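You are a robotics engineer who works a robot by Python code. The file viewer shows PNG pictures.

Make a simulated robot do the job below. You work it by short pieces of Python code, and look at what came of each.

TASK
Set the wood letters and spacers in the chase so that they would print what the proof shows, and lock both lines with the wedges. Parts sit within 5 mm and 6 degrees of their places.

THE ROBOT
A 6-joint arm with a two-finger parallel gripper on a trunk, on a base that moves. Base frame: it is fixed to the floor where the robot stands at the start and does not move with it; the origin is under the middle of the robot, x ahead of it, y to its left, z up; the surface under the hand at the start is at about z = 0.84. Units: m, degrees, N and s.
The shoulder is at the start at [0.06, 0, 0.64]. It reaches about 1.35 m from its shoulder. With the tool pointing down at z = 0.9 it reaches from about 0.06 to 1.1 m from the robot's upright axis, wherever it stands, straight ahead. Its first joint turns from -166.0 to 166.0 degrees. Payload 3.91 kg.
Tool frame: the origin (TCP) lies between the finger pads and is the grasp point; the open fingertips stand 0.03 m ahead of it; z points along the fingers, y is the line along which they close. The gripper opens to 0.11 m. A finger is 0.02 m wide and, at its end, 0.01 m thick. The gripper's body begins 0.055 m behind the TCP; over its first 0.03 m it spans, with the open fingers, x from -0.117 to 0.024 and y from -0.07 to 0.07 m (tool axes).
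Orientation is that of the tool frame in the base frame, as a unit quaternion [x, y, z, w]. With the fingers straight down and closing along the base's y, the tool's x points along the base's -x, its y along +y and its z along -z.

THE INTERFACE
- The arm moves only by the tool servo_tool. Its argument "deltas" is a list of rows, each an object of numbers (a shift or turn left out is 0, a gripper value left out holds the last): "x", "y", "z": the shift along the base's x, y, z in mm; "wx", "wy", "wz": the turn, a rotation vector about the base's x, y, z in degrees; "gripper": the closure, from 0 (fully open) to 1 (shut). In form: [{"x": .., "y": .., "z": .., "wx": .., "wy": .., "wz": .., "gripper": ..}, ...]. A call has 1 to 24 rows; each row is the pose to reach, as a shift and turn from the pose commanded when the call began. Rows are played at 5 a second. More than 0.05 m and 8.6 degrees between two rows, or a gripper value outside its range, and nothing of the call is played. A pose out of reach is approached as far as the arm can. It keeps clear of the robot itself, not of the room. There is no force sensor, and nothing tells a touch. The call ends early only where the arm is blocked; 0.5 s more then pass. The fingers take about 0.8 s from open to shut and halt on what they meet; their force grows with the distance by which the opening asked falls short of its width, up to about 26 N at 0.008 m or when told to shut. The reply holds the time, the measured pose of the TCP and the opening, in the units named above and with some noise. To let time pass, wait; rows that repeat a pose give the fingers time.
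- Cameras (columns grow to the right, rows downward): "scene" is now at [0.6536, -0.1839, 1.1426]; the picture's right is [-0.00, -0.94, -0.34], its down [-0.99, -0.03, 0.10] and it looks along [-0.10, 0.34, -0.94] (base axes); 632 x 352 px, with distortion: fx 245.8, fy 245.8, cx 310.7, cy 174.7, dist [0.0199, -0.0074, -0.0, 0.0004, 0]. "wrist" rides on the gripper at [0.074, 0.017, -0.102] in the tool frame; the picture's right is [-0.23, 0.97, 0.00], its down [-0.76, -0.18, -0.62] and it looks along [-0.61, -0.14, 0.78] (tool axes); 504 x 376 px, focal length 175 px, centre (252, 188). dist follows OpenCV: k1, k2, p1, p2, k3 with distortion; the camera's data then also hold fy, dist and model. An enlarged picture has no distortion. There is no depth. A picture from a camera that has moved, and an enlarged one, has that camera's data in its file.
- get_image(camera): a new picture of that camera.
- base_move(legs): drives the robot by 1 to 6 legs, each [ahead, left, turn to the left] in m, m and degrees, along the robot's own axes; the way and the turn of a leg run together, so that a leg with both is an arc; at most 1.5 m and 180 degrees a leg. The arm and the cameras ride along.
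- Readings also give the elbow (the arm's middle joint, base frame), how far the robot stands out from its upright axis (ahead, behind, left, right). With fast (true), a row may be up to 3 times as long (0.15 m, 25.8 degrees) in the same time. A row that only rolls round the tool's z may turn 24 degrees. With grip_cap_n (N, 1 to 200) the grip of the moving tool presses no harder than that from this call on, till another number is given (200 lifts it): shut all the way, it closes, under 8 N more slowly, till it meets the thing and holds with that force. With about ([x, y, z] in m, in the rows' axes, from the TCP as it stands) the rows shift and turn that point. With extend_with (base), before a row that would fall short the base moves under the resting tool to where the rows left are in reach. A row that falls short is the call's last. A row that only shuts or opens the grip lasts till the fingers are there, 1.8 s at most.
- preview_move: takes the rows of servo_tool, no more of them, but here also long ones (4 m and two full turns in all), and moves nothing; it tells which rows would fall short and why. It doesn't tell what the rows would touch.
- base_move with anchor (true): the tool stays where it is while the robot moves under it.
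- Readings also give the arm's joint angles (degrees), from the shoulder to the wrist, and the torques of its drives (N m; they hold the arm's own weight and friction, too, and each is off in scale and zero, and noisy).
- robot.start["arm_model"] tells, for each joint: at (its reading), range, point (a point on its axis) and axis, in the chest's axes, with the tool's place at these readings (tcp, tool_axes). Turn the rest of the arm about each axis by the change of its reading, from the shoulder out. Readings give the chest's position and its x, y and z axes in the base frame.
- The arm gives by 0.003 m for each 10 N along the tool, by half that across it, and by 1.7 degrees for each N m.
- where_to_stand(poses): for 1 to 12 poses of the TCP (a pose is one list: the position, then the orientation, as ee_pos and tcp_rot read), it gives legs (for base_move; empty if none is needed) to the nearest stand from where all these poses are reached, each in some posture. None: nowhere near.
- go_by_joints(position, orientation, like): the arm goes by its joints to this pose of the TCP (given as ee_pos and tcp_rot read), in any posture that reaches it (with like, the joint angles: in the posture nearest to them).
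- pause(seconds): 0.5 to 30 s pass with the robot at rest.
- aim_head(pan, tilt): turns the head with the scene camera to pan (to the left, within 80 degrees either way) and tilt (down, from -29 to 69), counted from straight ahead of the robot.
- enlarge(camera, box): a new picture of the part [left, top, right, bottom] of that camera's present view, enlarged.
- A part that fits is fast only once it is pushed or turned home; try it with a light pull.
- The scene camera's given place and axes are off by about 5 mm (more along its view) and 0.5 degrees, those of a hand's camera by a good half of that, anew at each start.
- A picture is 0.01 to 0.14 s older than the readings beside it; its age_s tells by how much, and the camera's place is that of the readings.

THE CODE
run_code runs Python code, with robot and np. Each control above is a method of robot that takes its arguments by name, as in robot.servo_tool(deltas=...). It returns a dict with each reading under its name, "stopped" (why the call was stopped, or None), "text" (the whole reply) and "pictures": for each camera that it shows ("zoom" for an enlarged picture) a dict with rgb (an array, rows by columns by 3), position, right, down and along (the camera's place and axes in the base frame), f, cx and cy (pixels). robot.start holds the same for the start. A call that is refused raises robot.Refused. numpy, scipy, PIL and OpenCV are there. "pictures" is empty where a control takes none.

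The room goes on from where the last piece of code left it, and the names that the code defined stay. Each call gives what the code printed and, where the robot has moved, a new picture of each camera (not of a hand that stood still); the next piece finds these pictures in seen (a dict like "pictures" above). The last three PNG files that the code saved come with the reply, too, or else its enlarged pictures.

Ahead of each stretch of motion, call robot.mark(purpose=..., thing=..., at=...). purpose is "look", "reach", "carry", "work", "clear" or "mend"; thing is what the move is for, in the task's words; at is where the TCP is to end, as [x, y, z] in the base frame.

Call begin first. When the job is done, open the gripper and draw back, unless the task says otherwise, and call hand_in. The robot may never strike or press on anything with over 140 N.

Request:
begin()

```text
The code runs in /workdir/runs/start0.
clock: 0.0
ee_pos: [0.5532, -0.2164, 1.1013]
tcp_rot: [0.0, 1.0, 0.0, 0.0]
opening: 0.1098
joint angles: [23.7, -5.3, 0.0, 92.3, 0.1, 92.9, -23.7]
joint torques: [1.15, -16.78, -1.98, -25.79, 0.32, -0.18, 0.03]
elbow: [0.0526, 0.003, 1.2346]
robot x, y, heading: [0.0022, -0.0008, 0.1]
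stands out: [0.676, 0.305, 0.305, 0.305]
chest position: [0.061, 0.0005, 0.639]
chest axes: [[1.0, 0.0, -0.0024], [0.0, 1.0, 0.0006], [0.0024, -0.0006, 1.0]]
head pan, tilt: [19.8, 5.8]
at 0 s; pictures: scene, wrist
```

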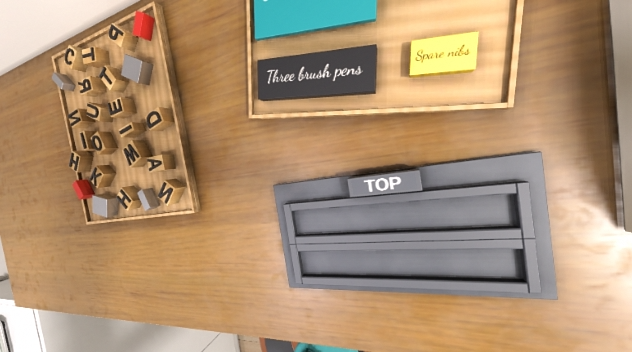

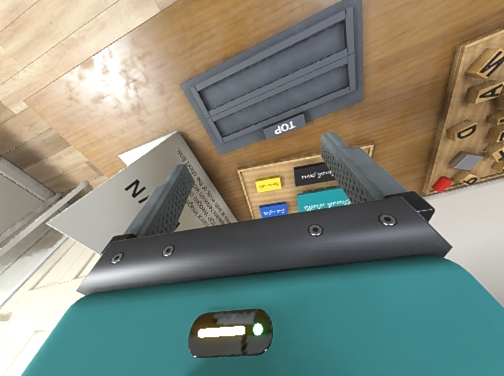

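```python
import json
def show(d,ind=0):
    for k,v in d.items():
        if isinstance(v,dict):
            print(' '*ind+k+':'); show(v,ind+2)
        elif isinstance(v,np.ndarray) and v.size>30:
            print(' '*ind+k, v.shape)
        else: print(' '*ind+k, v)
show(robot.start)
print([m for m in dir(robot) if not m.startswith('_')])
r=robot.enlarge(camera='scene',box=[30,0,230,240])
r2=robot.enlarge(camera='wrist',box=[40,120,250,280])
show(r['pictures'])
```

```text
stopped None
text clock: 0.0
ee_pos: [0.5532, -0.2164, 1.1013]
tcp_rot: [0.0, 1.0, 0.0, 0.0]
opening: 0.1098
joint angles: [23.7, -5.3, 0.0, 92.3, 0.1, 92.9, -23.7]
joint torques: [1.15, -16.78, -1.98, -25.79, 0.32, -0.18, 0.03]
elbow: [0.0526, 0.003, 1.2346]
robot x, y, heading: [0.0022, -0.0008, 0.1]
stands out: [0.676, 0.305, 0.305, 0.305]
chest position: [0.061, 0.0005, 0.639]
chest axes: [[1.0, 0.0, -0.0024], [0.0, 1.0, 0.0006], [0.0024, -0.0006, 1.0]]
head pan, tilt: [19.8, 5.8]
clock 0.0
ee_pos [0.5532, -0.2164, 1.1013]
tcp_rot [0.0, 1.0, 0.0, 0.0]
opening 0.1098
joint angles [23.7, -5.3, 0.0, 92.3, 0.1, 92.9, -23.7]
joint torques [1.15, -16.78, -1.98, -25.79, 0.32, -0.18, 0.03]
elbow [0.0526, 0.003, 1.2346]
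robot x, y, heading [0.0022, -0.0008, 0.1]
stands out [0.676, 0.305, 0.305, 0.305]
chest position [0.061, 0.0005, 0.639]
chest axes [[1.0, 0.0, -0.0024], [0.0, 1.0, 0.0006], [0.0024, -0.0006, 1.0]]
head pan, tilt [19.8, 5.8]
pictures:
  scene:
    position [ 0.6536 -0.1839  1.1426]
    right [-3.000e-04 -9.405e-01 -3.398e-01]
    down [-0.9948 -0.0343  0.0958]
    along [-0.1018  0.338  -0.9356]
    f 245.8
    cx 310.7
    cy 174.7
    fy 245.8
    dist [ 0.0199 -0.0074 -0.      0.0004  0.    ]
    model radial
    age_s 0.047
    rgb (352, 632, 3)
  wrist:
    position [ 0.4787 -0.1987  1.206 ]
    right [ 2.266e-01  9.740e-01 -3.000e-04]
    down [ 0.7619 -0.177   0.6231]
    along [ 0.6068 -0.1414 -0.7822]
    f 175.4
    cx 252.0
    cy 188.0
    age_s 0.034
    rgb (376, 504, 3)
arm_model:
  at [23.74, -5.29, 0.0, 92.26, 0.05, 92.93, -23.73]
  range [[-164.0, 164.0], [-84.0, 118.0], [0.0, 0.0], [2.0, 147.0], [-164.0, 164.0], [-115.0, 115.0], [-172.0, 172.0]]
  point [[-0.0012, 0.0003, -0.1493], [-0.0016, 0.0004, 0.0007], [-0.017, 0.0071, 0.1777], [-0.0109, 0.0043, 0.5952], [0.1468, -0.0651, 0.651], [0.4869, -0.2147, 0.6716], [0.4872, -0.2148, 0.6016]]
  axis [[0.0024, -0.0006, -1.0], [0.4026, 0.9154, 0.0004], [0.0, 0.0, 0.0], [0.4026, 0.9154, 0.0004], [0.9139, -0.402, 0.0553], [0.4026, 0.9154, 0.0013], [0.0044, -0.0005, -1.0]]
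  slides [False, False, False, False, False, False, False]
  tcp [0.4878, -0.2148, 0.4666]
  tool_axes [[-1.0, 0.0002, -0.0044], [0.0002, 1.0, -0.0005], [0.0044, -0.0005, -1.0]]
['Refused', 'start']
zoom:
  position [ 0.6536 -0.1839  1.1426]
  right [-3.000e-04 -9.405e-01 -3.398e-01]
  down [-0.9948 -0.0343  0.0958]
  along [-0.1018  0.338  -0.9356]
  f 362.3
  cx 471.0
  cy 255.1
  age_s 0.047
  rgb (351, 632, 3)
at 0 s; pictures: 002_zoom.png, 003_zoom.png
```

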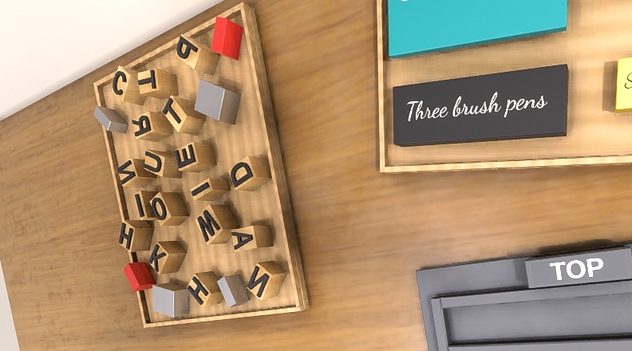

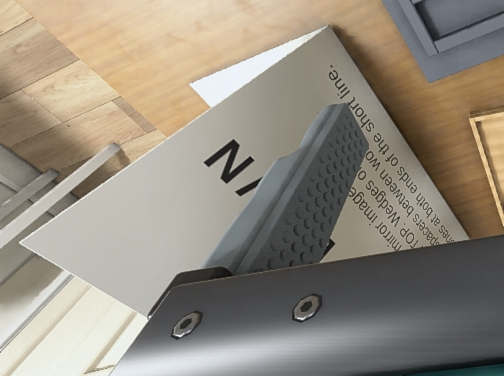

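```python
import cv2
from PIL import Image
S0=robot.start['pictures']
robot.mark(purpose='look',thing='proof',at=[0.5532,-0.2164,1.1013])
r=robot.aim_head(pan=-15,tilt=5.8)
print(r['text'])
for k,p in r['pictures'].items():
    print(k,p['position'],p['right'],p['down'],p['along'])
```

```text
clock: 1.4
ee_pos: [0.5533, -0.2161, 1.1011]
tcp_rot: [0.0, 1.0, 0.001, -0.001]
opening: 0.1098
joint angles: [23.7, -5.3, 0.0, 92.3, 0.1, 93.0, -23.7]
joint torques: [1.26, -17.11, -1.84, -25.78, 0.21, -0.22, -0.01]
elbow: [0.0526, 0.003, 1.2346]
robot x, y, heading: [0.0022, -0.0008, 0.1]
stands out: [0.676, 0.305, 0.305, 0.305]
chest position: [0.061, 0.0005, 0.639]
chest axes: [[1.0, 0.0, -0.0024], [0.0, 1.0, 0.0007], [0.0024, -0.0007, 1.0]]
head pan, tilt: [-15.0, 5.8]
at 1 s; pictures: scene, wrist
```

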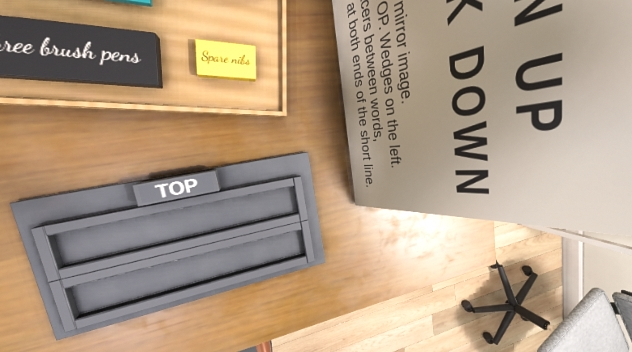

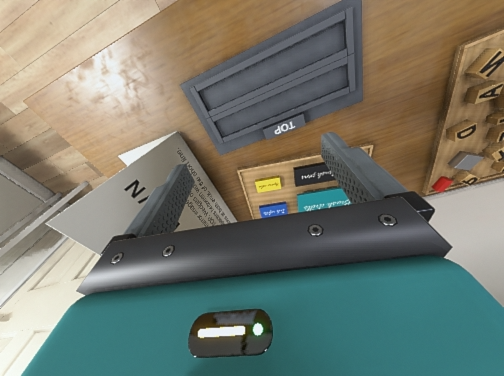

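```python
S1=seen
def cam(p): return {k:np.round(p[k],4) if isinstance(p[k],np.ndarray) else p[k] for k in p if k!='rgb'}
print(cam(S1['scene']))
r=robot.aim_head(pan=-25,tilt=-18)
print(cam(r['pictures']['scene']) if r['pictures'] else None)
```

```text
{'position': array([ 0.6537, -0.2408,  1.1399]), 'right': array([ 2.000e-04, -9.662e-01,  2.576e-01]), 'down': array([-0.9947,  0.0263,  0.0994]), 'along': array([-0.1028, -0.2563, -0.9611]), 'f': 245.8, 'cx': 310.7, 'cy': 174.7, 'fy': 245.8, 'dist': array([ 0.0199, -0.0074, -0.    ,  0.0004,  0.    ]), 'model': 'radial', 'age_s': 0.027}
None
at 3 s; pictures: scene, wrist
```

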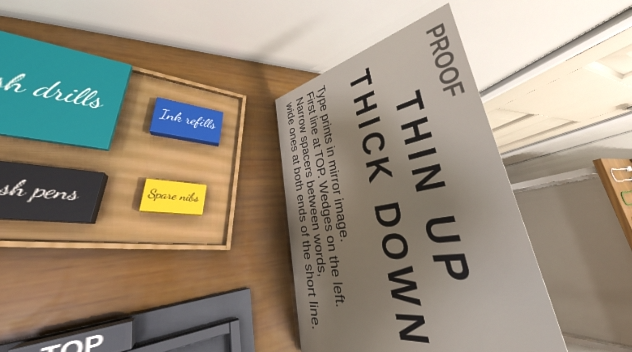

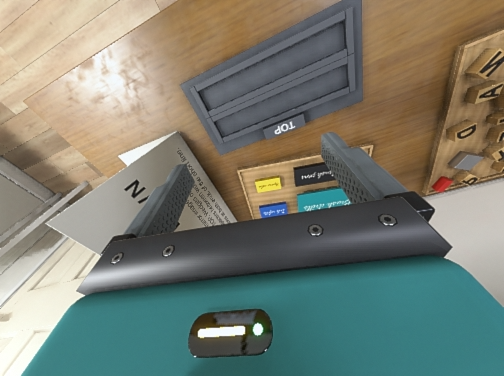

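```python
S2=seen
print(cam(S2['scene']))
r=robot.enlarge(camera='scene',box=[270,40,510,352])
im=r['pictures']['zoom']['rgb']
r=robot.enlarge(camera='scene',box=[260,70,400,210]); a=r['pictures']['zoom']['rgb']
r=robot.enlarge(camera='scene',box=[260,200,400,340]); b=r['pictures']['zoom']['rgb']
Image.fromarray(np.rot90(im,1)).resize((702,1264)).save('a.png')
Image.fromarray(np.hstack([np.rot90(a,1),np.rot90(b,1)])).resize((1404,1264)).save('b.png')
```

```text
{'position': array([ 0.6911, -0.2504,  1.1585]), 'right': array([ 5.000e-04, -9.073e-01,  4.206e-01]), 'down': array([-0.9514, -0.13  , -0.2793]), 'along': array([ 0.308 , -0.4   , -0.8632]), 'f': 245.8, 'cx': 310.7, 'cy': 174.7, 'fy': 245.8, 'dist': array([ 0.0199, -0.0074, -0.    ,  0.0004,  0.    ]), 'model': 'radial', 'age_s': 0.043}
at 3 s; pictures: a.png, b.png
```

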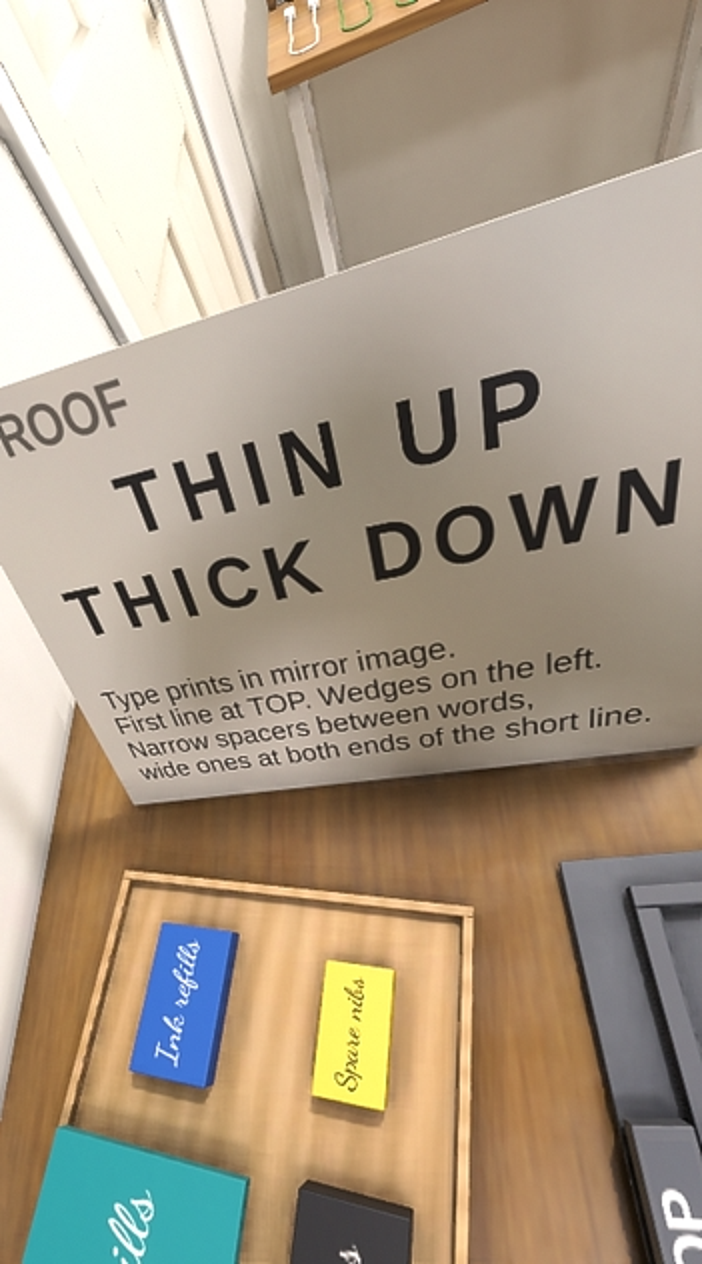

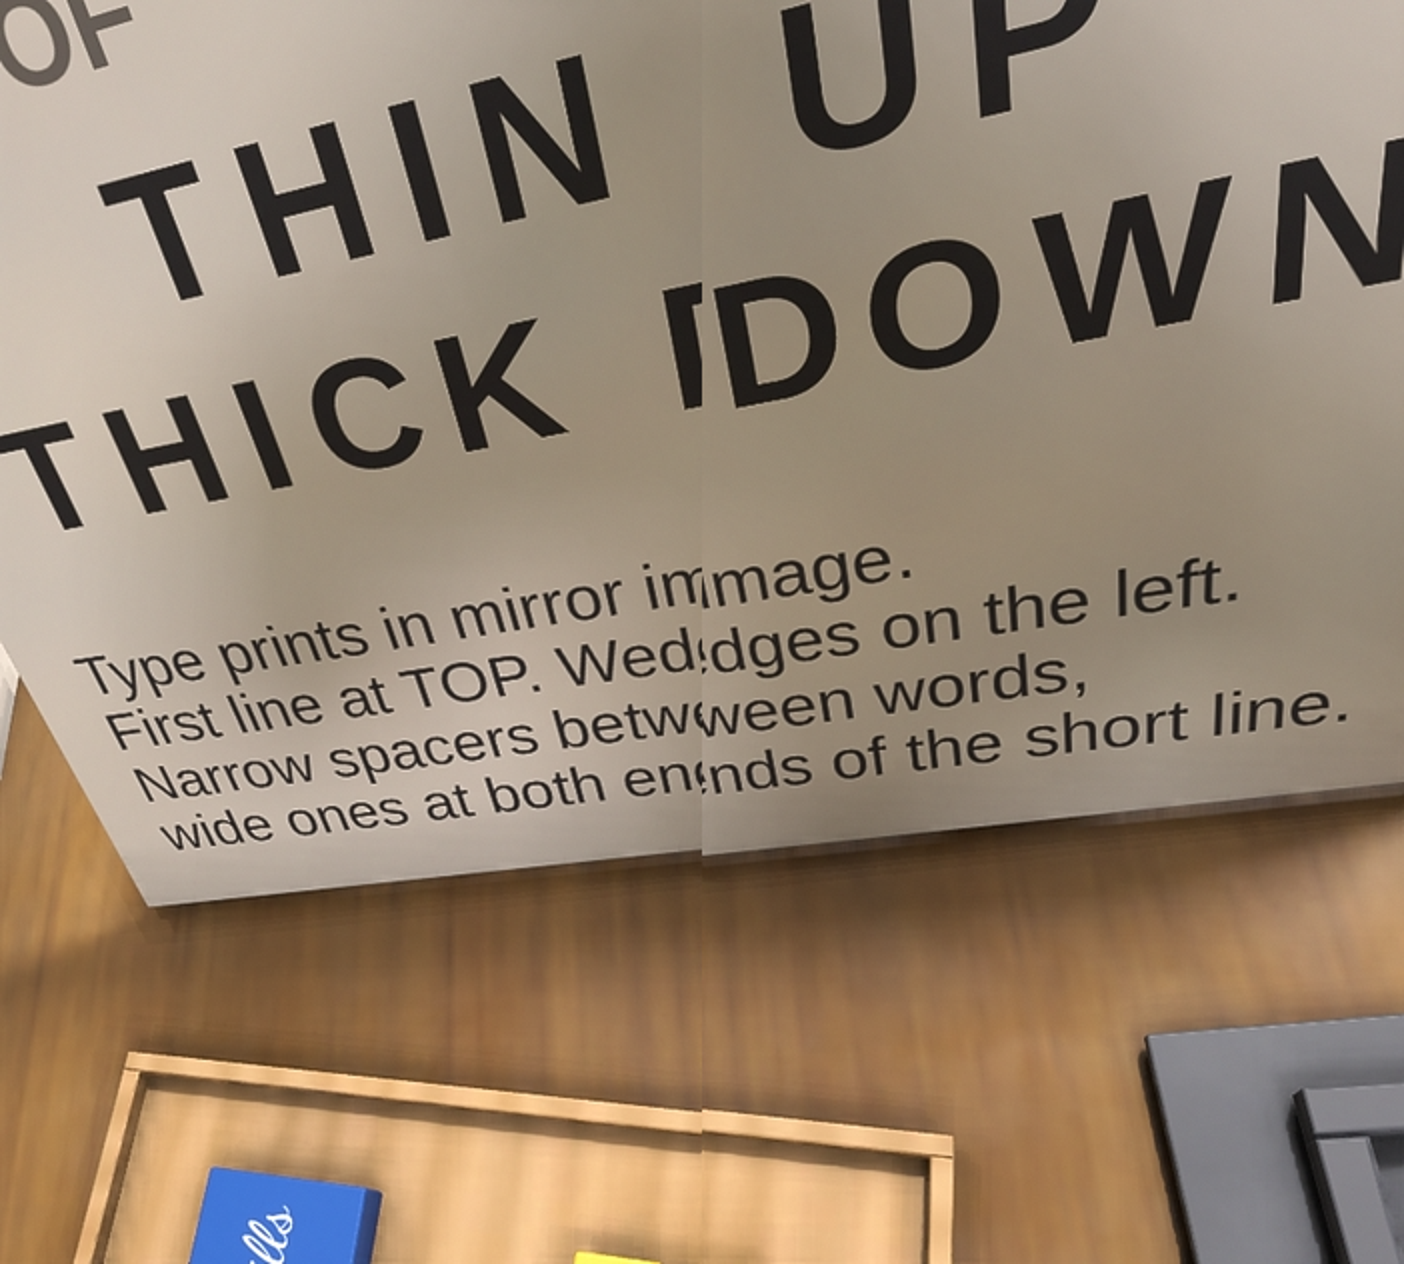

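```python
robot.mark(purpose='look',thing='wood letters',at=[0.5532,-0.2164,1.1013])
r=robot.aim_head(pan=45,tilt=2)
print(r['text'])
```

```text
clock: 4.5
ee_pos: [0.5533, -0.2161, 1.1011]
tcp_rot: [0.0, 1.0, 0.001, -0.001]
opening: 0.1098
joint angles: [23.7, -5.3, 0.0, 92.3, 0.1, 93.0, -23.7]
joint torques: [1.1, -16.99, -1.95, -25.8, 0.31, -0.18, 0.05]
elbow: [0.0526, 0.003, 1.2346]
robot x, y, heading: [0.0022, -0.0008, 0.1]
stands out: [0.677, 0.305, 0.305, 0.305]
chest position: [0.061, 0.0005, 0.639]
chest axes: [[1.0, 0.0, -0.0024], [0.0, 1.0, 0.0006], [0.0024, -0.0006, 1.0]]
head pan, tilt: [45.1, 2.1]
at 4 s; pictures: scene, wrist
```

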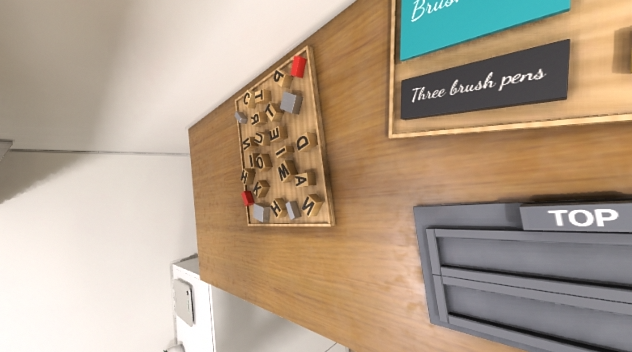

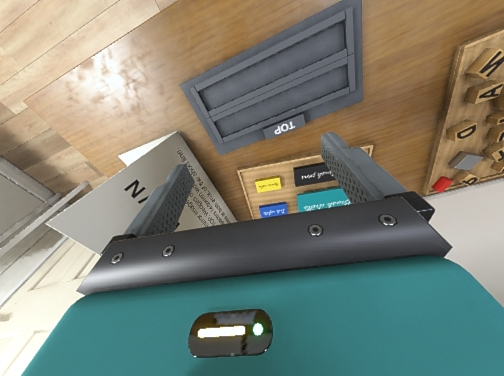

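```python
S3=seen
print(cam(S3['scene']))
def zoom(camera,box):
    return robot.enlarge(camera=camera,box=box)['pictures']['zoom']
Z1=zoom('scene',[225,40,345,140]); Z2=zoom('scene',[225,130,345,230])
print(cam(Z1),Z1['rgb'].shape)
Image.fromarray(np.vstack([Z1['rgb'],Z2['rgb']])).resize((1264,1404),Image.LANCZOS).save('a.png')
def ray(p,u,v):
    x=(u-p['cx'])/p['f']; y=(v-p['cy'])/p.get('fy',p['f'])
    if 'dist' in p:
        K=np.eye(3)
        q=cv2.undistortPoints(np.array([[[x,y]]],float),K,np.array(p['dist'],float))[0,0]; x,y=q
    d=np.array(p['along'])+x*np.array(p['right'])+y*np.array(p['down'])
    return np.array(p['position'],float),d/np.linalg.norm(d)
def hit(p,u,v,z):
    o,d=ray(p,u,v); return o+d*(z-o[2])/d[2]
def proj(p,P):
    P=np.atleast_2d(P)-np.array(p['position'])
    x=P@np.array(p['right']); y=P@np.array(p['down']); z=P@np.array(p['along'])
    x=x/z;y=y/z
    if 'dist' in p:
        k1,k2,p1,p2,k3=p['dist']; r2=x*x+y*y; s=1+k1*r2+k2*r2*r2+k3*r2**3
        x,y=x*s+2*p1*x*y+p2*(r2+2*x*x), y*s+p1*(r2+2*y*y)+2*p2*x*y
    return np.stack([p['cx']+p['f']*x,p['cy']+p.get('fy',p['f'])*y],1)
for uv in [(52,55),(157,0),(199,212),(87,223),(275,184),(542,152),(558,299),(289,288)]:
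    print(uv,hit(S0['scene'],*uv,0.85).round(3))
```

```text
{'position': array([ 0.66  , -0.1493,  1.1656]), 'right': array([-0.0011, -0.7055, -0.7087]), 'down': array([-0.9993, -0.0257,  0.0272]), 'along': array([-0.0374,  0.7083, -0.7049]), 'f': 245.8, 'cx': 310.7, 'cy': 174.7, 'fy': 245.8, 'dist': array([ 0.0199, -0.0074, -0.    ,  0.0004,  0.    ]), 'model': 'radial', 'age_s': 0.024}
{'position': array([ 0.66  , -0.1493,  1.1656]), 'right': array([-0.0011, -0.7055, -0.7087]), 'down': array([-0.9993, -0.0257,  0.0272]), 'along': array([-0.0374,  0.7083, -0.7049]), 'f': 868.4, 'cx': 406.5, 'cy': 473.3, 'age_s': 0.024} (351, 632, 3)
(52, 55) [0.829 0.437 0.85 ]
(157, 0) [0.874 0.165 0.85 ]
(199, 212) [0.557 0.105 0.85 ]
(87, 223) [0.512 0.38  0.85 ]
(275, 184) [ 0.607 -0.027  0.85 ]
(542, 152) [ 0.651 -0.308  0.85 ]
(558, 299) [ 0.511 -0.33   0.85 ]
(289, 288) [ 0.464 -0.046  0.85 ]
at 4 s; pictures: a.png
```

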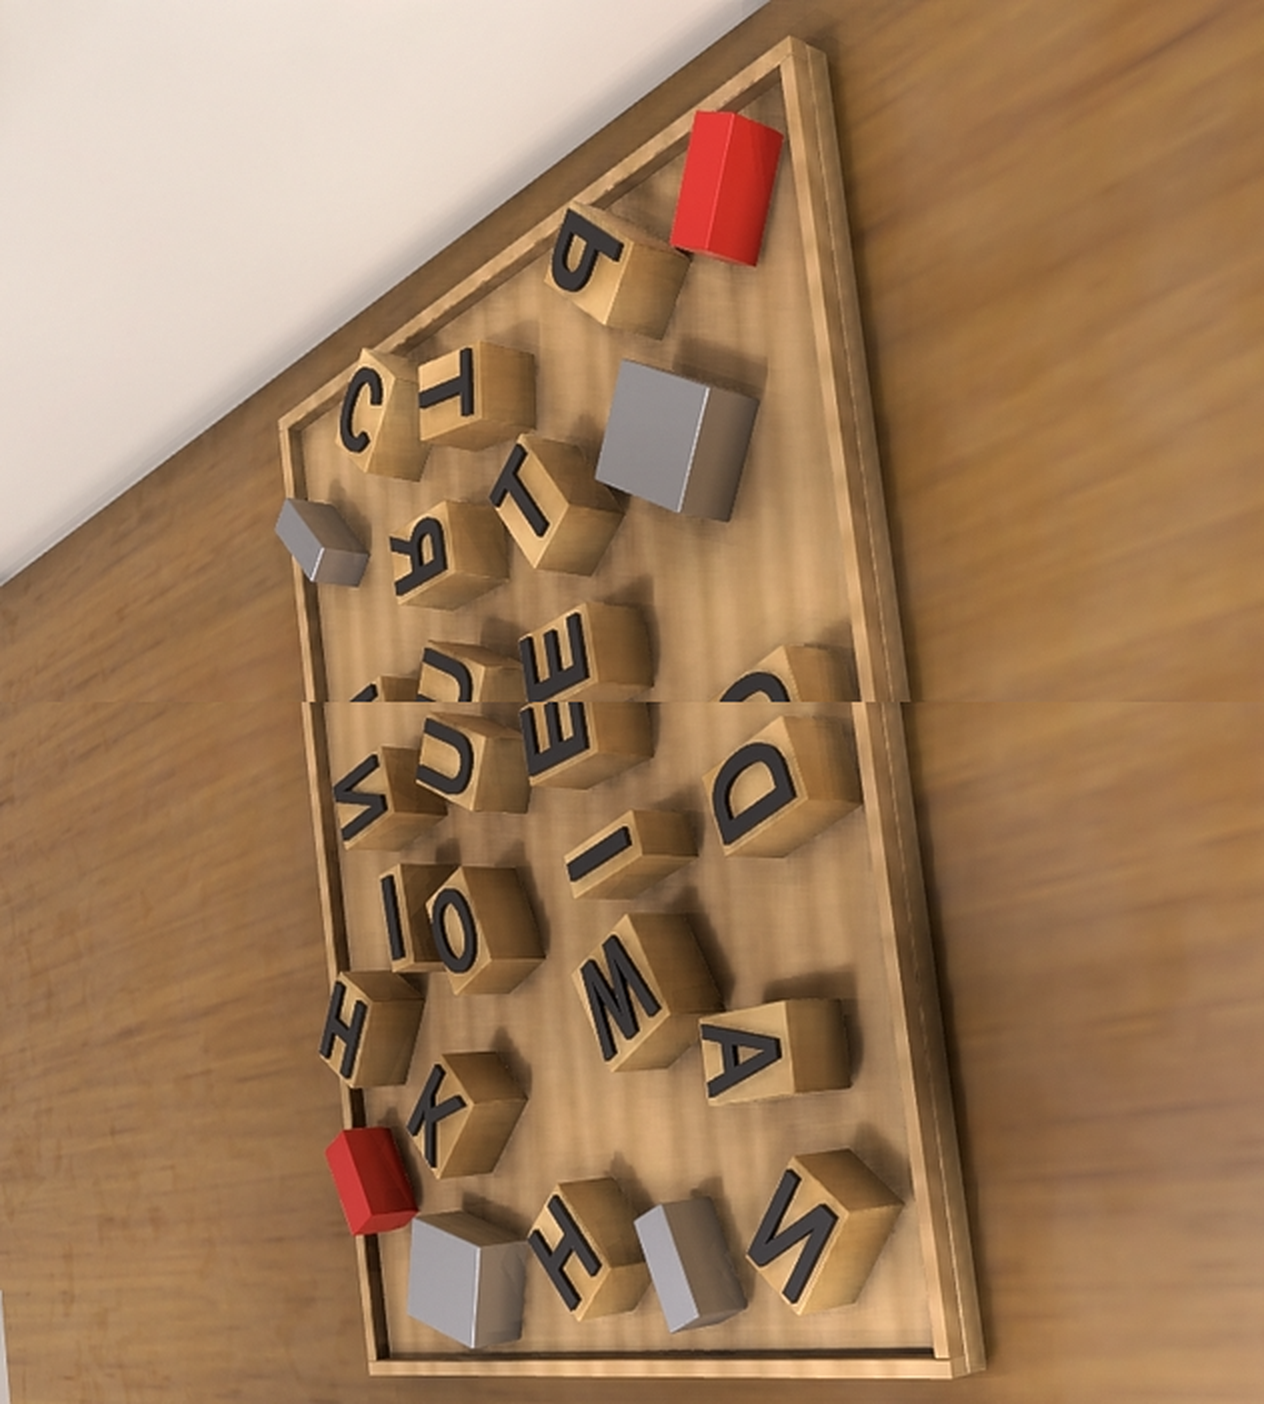

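```python
def tiles(camera,box,mag=6):
    W,H=(632,352) if camera=='scene' else (504,376)
    w,h=W/mag,H/mag
    l,t,r_,b=box
    nx=max(1,int(np.ceil((r_-l-w)/(w*0.9)))+1); ny=max(1,int(np.ceil((b-t-h)/(h*0.9)))+1)
    out=[]
    for y in (np.linspace(t,b-h,ny) if ny>1 else [(t+b-h)/2]):
        for x in (np.linspace(l,r_-w,nx) if nx>1 else [(l+r_-w)/2]):
            x=min(max(x,0),W-w); y=min(max(y,0),H-h)
            out.append(zoom(camera,[int(round(x)),int(round(y)),int(round(x+w)),int(round(y+h))]))
    return out
def ortho(ps,z,x0,x1,y0,y1,res=0.00025):
    # picture: up = +x, left = +y
    xs=np.arange(x1,x0,-res); ys=np.arange(y1,y0,-res)
    X,Y=np.meshgrid(xs,ys,indexing='ij')
    P=np.stack([X.ravel(),Y.ravel(),np.full(X.size,z)],1)
    out=np.zeros(X.shape+(3,),np.uint8); best=np.zeros(X.shape)
    for p in ps:
        uv=proj(p,P).reshape(X.shape+(2,)).astype(np.float32)
        H,W=p['rgb'].shape[:2]
        m=np.minimum(np.minimum(uv[...,0],W-1-uv[...,0]),np.minimum(uv[...,1],H-1-uv[...,1]))
        front=((P-p['position'])@p['along']).reshape(X.shape)>0
        im=cv2.remap(p['rgb'],uv[...,0],uv[...,1],cv2.INTER_CUBIC)
        k=(m>best)&front; out[k]=im[k]; best[k]=m[k]
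    return out
T3=tiles('scene',[230,40,340,232])
print(len(T3),cam(T3[0]))
o=ortho(T3,0.87,0.48,0.90,0.08,0.44,0.0004)
Image.fromarray(o).save('a.png')
T3c=tiles('scene',[410,195,632,352])
o=ortho(T3c,0.855,0.44,0.68,-0.34,0.0,0.0003)
Image.fromarray(o).save('b.png')
for uv in [(189,128),(355,0),(200,280),(335,352)]: print(hit(S3['scene'],*uv,0.84))
```

```text
8 {'position': array([ 0.66  , -0.1493,  1.1656]), 'right': array([-0.0011, -0.7055, -0.7087]), 'down': array([-0.9993, -0.0257,  0.0272]), 'along': array([-0.0374,  0.7083, -0.7049]), 'f': 1474.6, 'cx': 484.7, 'cy': 803.8, 'age_s': 0.024}
[0.79734105 0.80847785 0.84      ]
[0.91517787 0.0805723  0.84      ]
[0.25958612 0.72815431 0.84      ]
[0.33547243 0.11854861 0.84      ]
at 4 s; pictures: a.png, b.png
```

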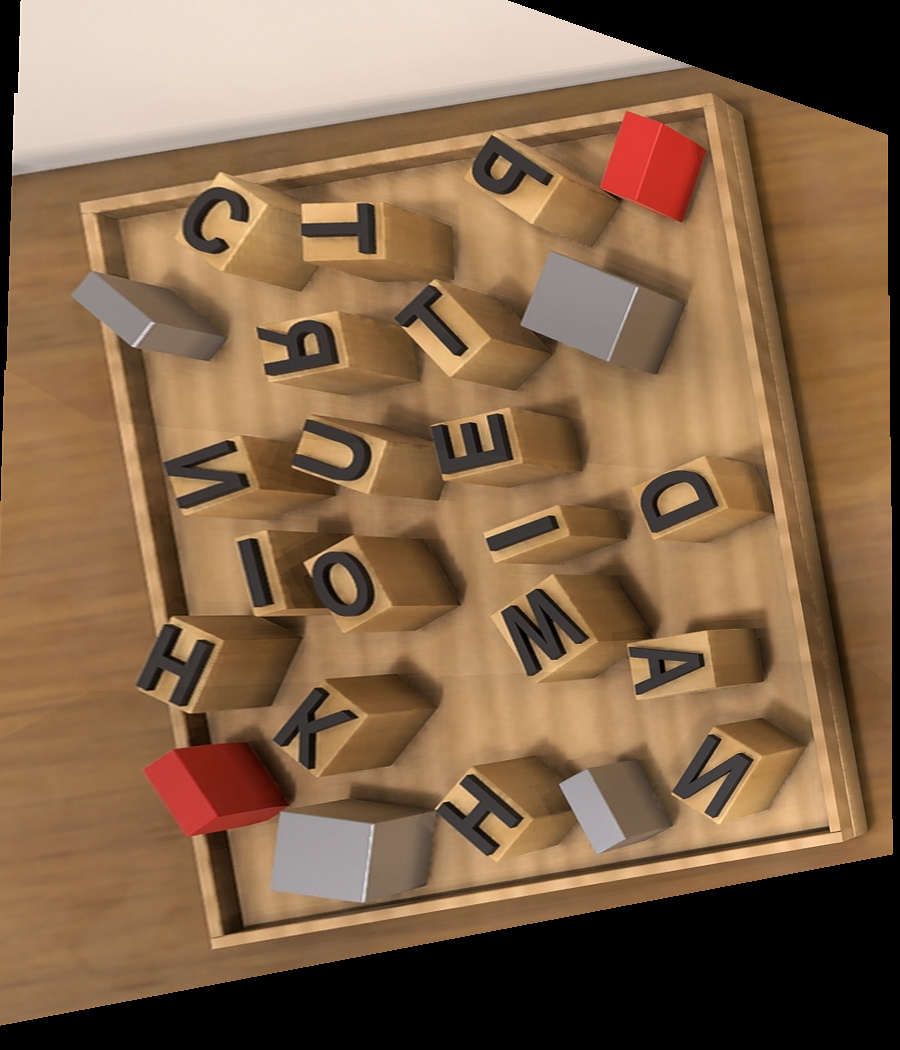

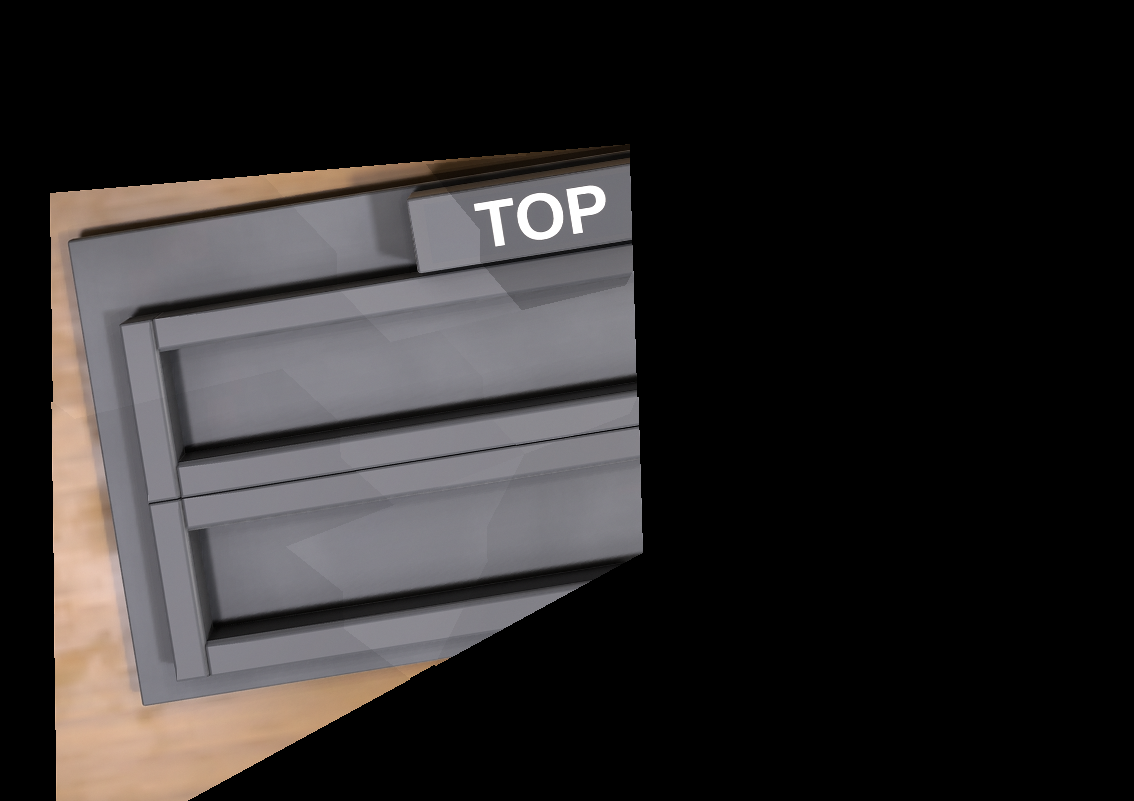

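```python
robot.mark(purpose='look',thing='chase',at=[0.5532,-0.2164,1.1013])
r=robot.aim_head(pan=8,tilt=12)
print(r['text'])
```

```text
clock: 5.9
ee_pos: [0.5533, -0.2161, 1.1011]
tcp_rot: [0.0, 1.0, 0.001, -0.001]
opening: 0.1098
joint angles: [23.7, -5.3, 0.0, 92.3, 0.1, 93.0, -23.7]
joint torques: [1.16, -16.96, -1.99, -25.66, 0.23, -0.23, -0.04]
elbow: [0.0526, 0.003, 1.2346]
robot x, y, heading: [0.0022, -0.0008, 0.1]
stands out: [0.673, 0.305, 0.305, 0.305]
chest position: [0.061, 0.0005, 0.639]
chest axes: [[1.0, 0.0, -0.0024], [0.0, 1.0, 0.0006], [0.0024, -0.0006, 1.0]]
head pan, tilt: [8.0, 11.9]
at 6 s; pictures: scene, wrist
```

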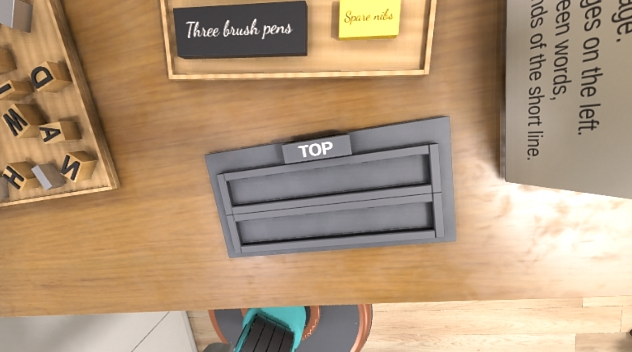

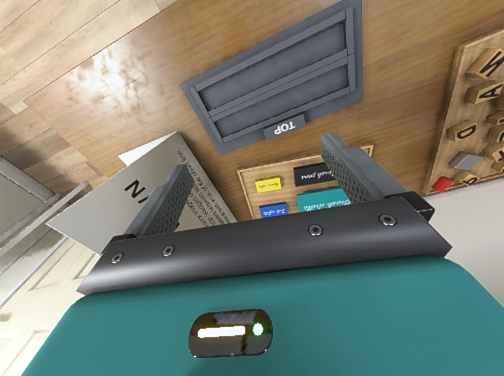

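```python
S4=seen
print(cam(S4['scene']))
T4=tiles('scene',[200,110,460,262])
print(len(T4))
o=ortho(T4,0.855,0.44,0.68,-0.35,0.0,0.00025)
Image.fromarray(o).save('a.png')
W4=tiles('wrist',[175,0,370,160],mag=4)
o=ortho(W4,0.855,0.44,0.68,-0.35,0.0,0.00025)
Image.fromarray(o).save('b.png')
```

```text
{'position': array([ 0.6436, -0.2025,  1.1365]), 'right': array([-4.000e-04, -9.900e-01, -1.412e-01]), 'down': array([-0.9783, -0.0289,  0.2053]), 'along': array([-0.2073,  0.1382, -0.9685]), 'f': 245.8, 'cx': 310.7, 'cy': 174.7, 'fy': 245.8, 'dist': array([ 0.0199, -0.0074, -0.    ,  0.0004,  0.    ]), 'model': 'radial', 'age_s': 0.024}
9
at 6 s; pictures: a.png, b.png
```

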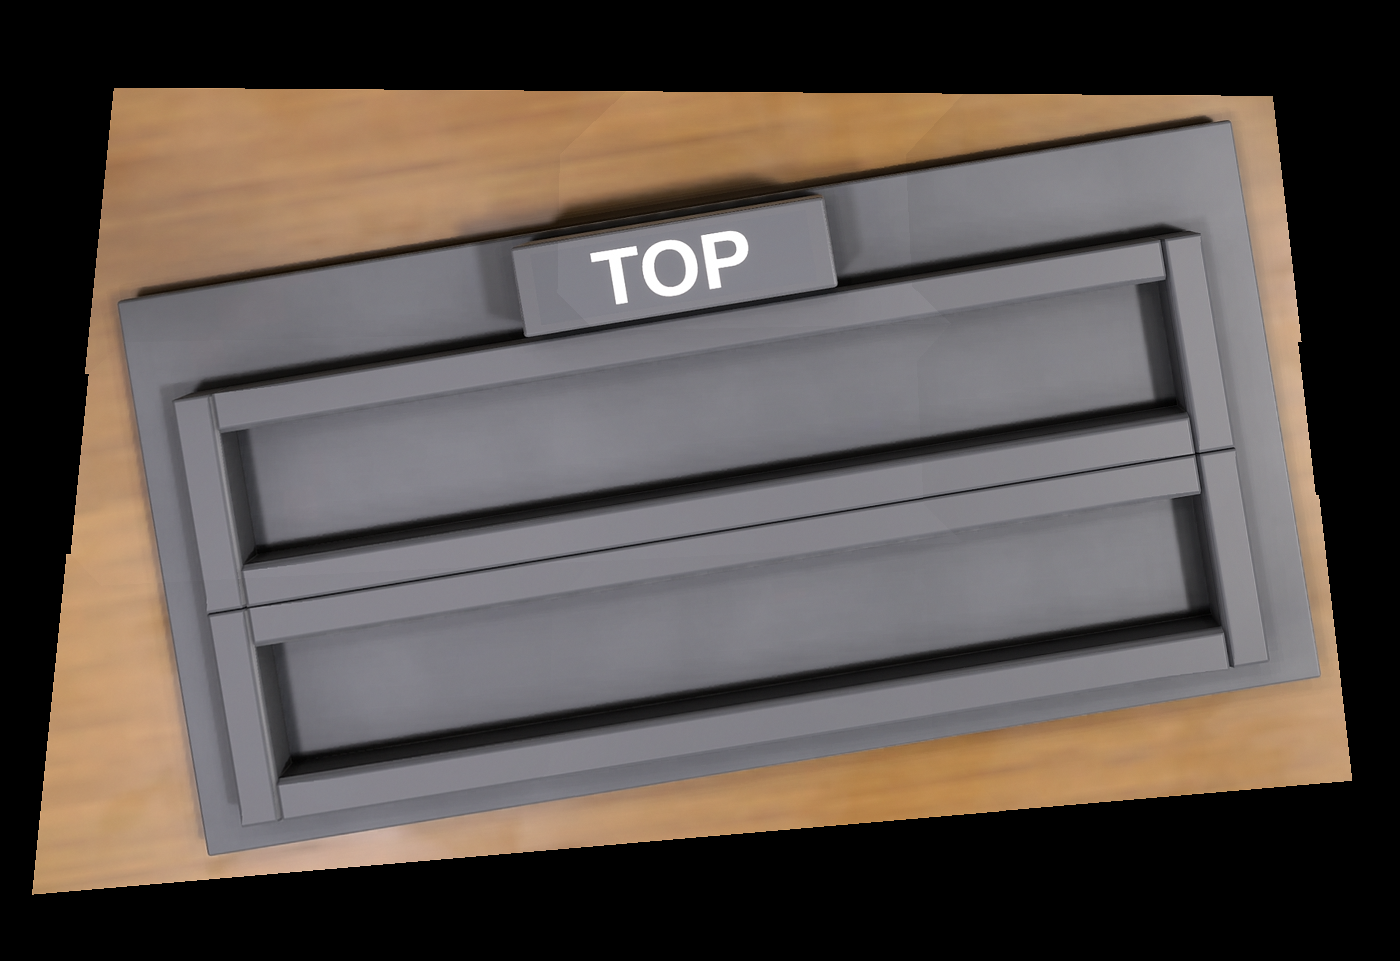

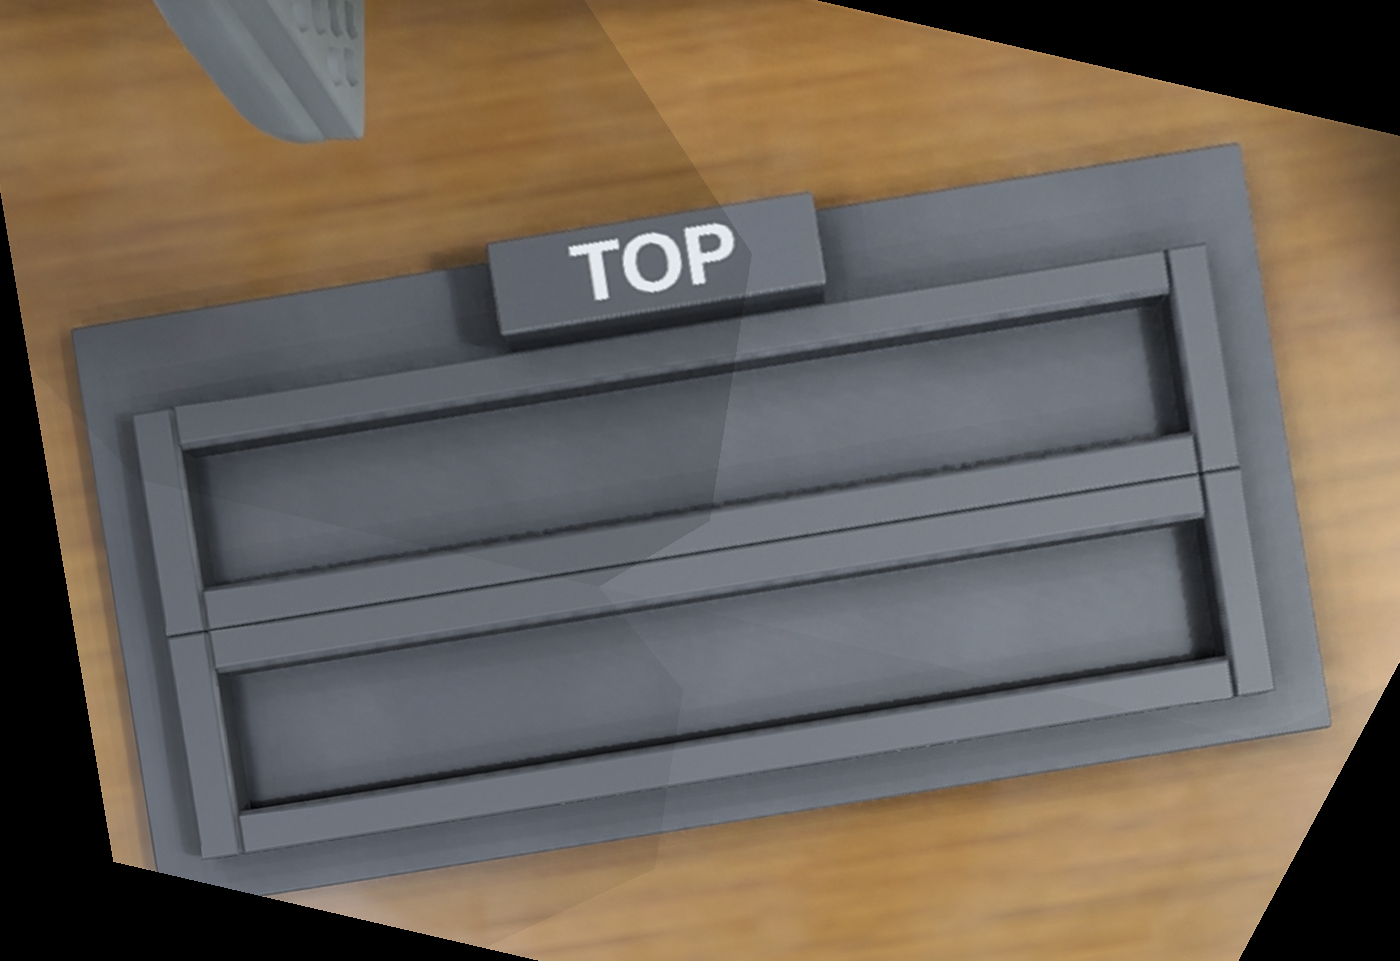

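```python
Zw=zoom('wrist',[0,130,200,376])
Image.fromarray(Zw['rgb']).resize((1008,752),Image.LANCZOS).save('a.png')
Image.fromarray(S2['scene']['rgb']).resize((1580,880),Image.LANCZOS).save('b.png')
Image.fromarray(S3['scene']['rgb']).resize((1580,880),Image.LANCZOS).save('c.png')
print(cam(Zw))
r=robot.preview_move(deltas=[{'x':100,'y':450,'z':0,'wz':90}])
print(r['text'])
```

```text
{'position': array([ 0.479 , -0.1984,  1.2059]), 'right': array([2.266e-01, 9.740e-01, 1.000e-04]), 'down': array([ 0.7625, -0.1774,  0.6222]), 'along': array([ 0.606 , -0.1409, -0.7829]), 'f': 268.1, 'cx': 385.2, 'cy': 88.7, 'age_s': 0.044}
every row is in reach
at 6 s; pictures: scene, wrist, a.png, b.png, c.png
```

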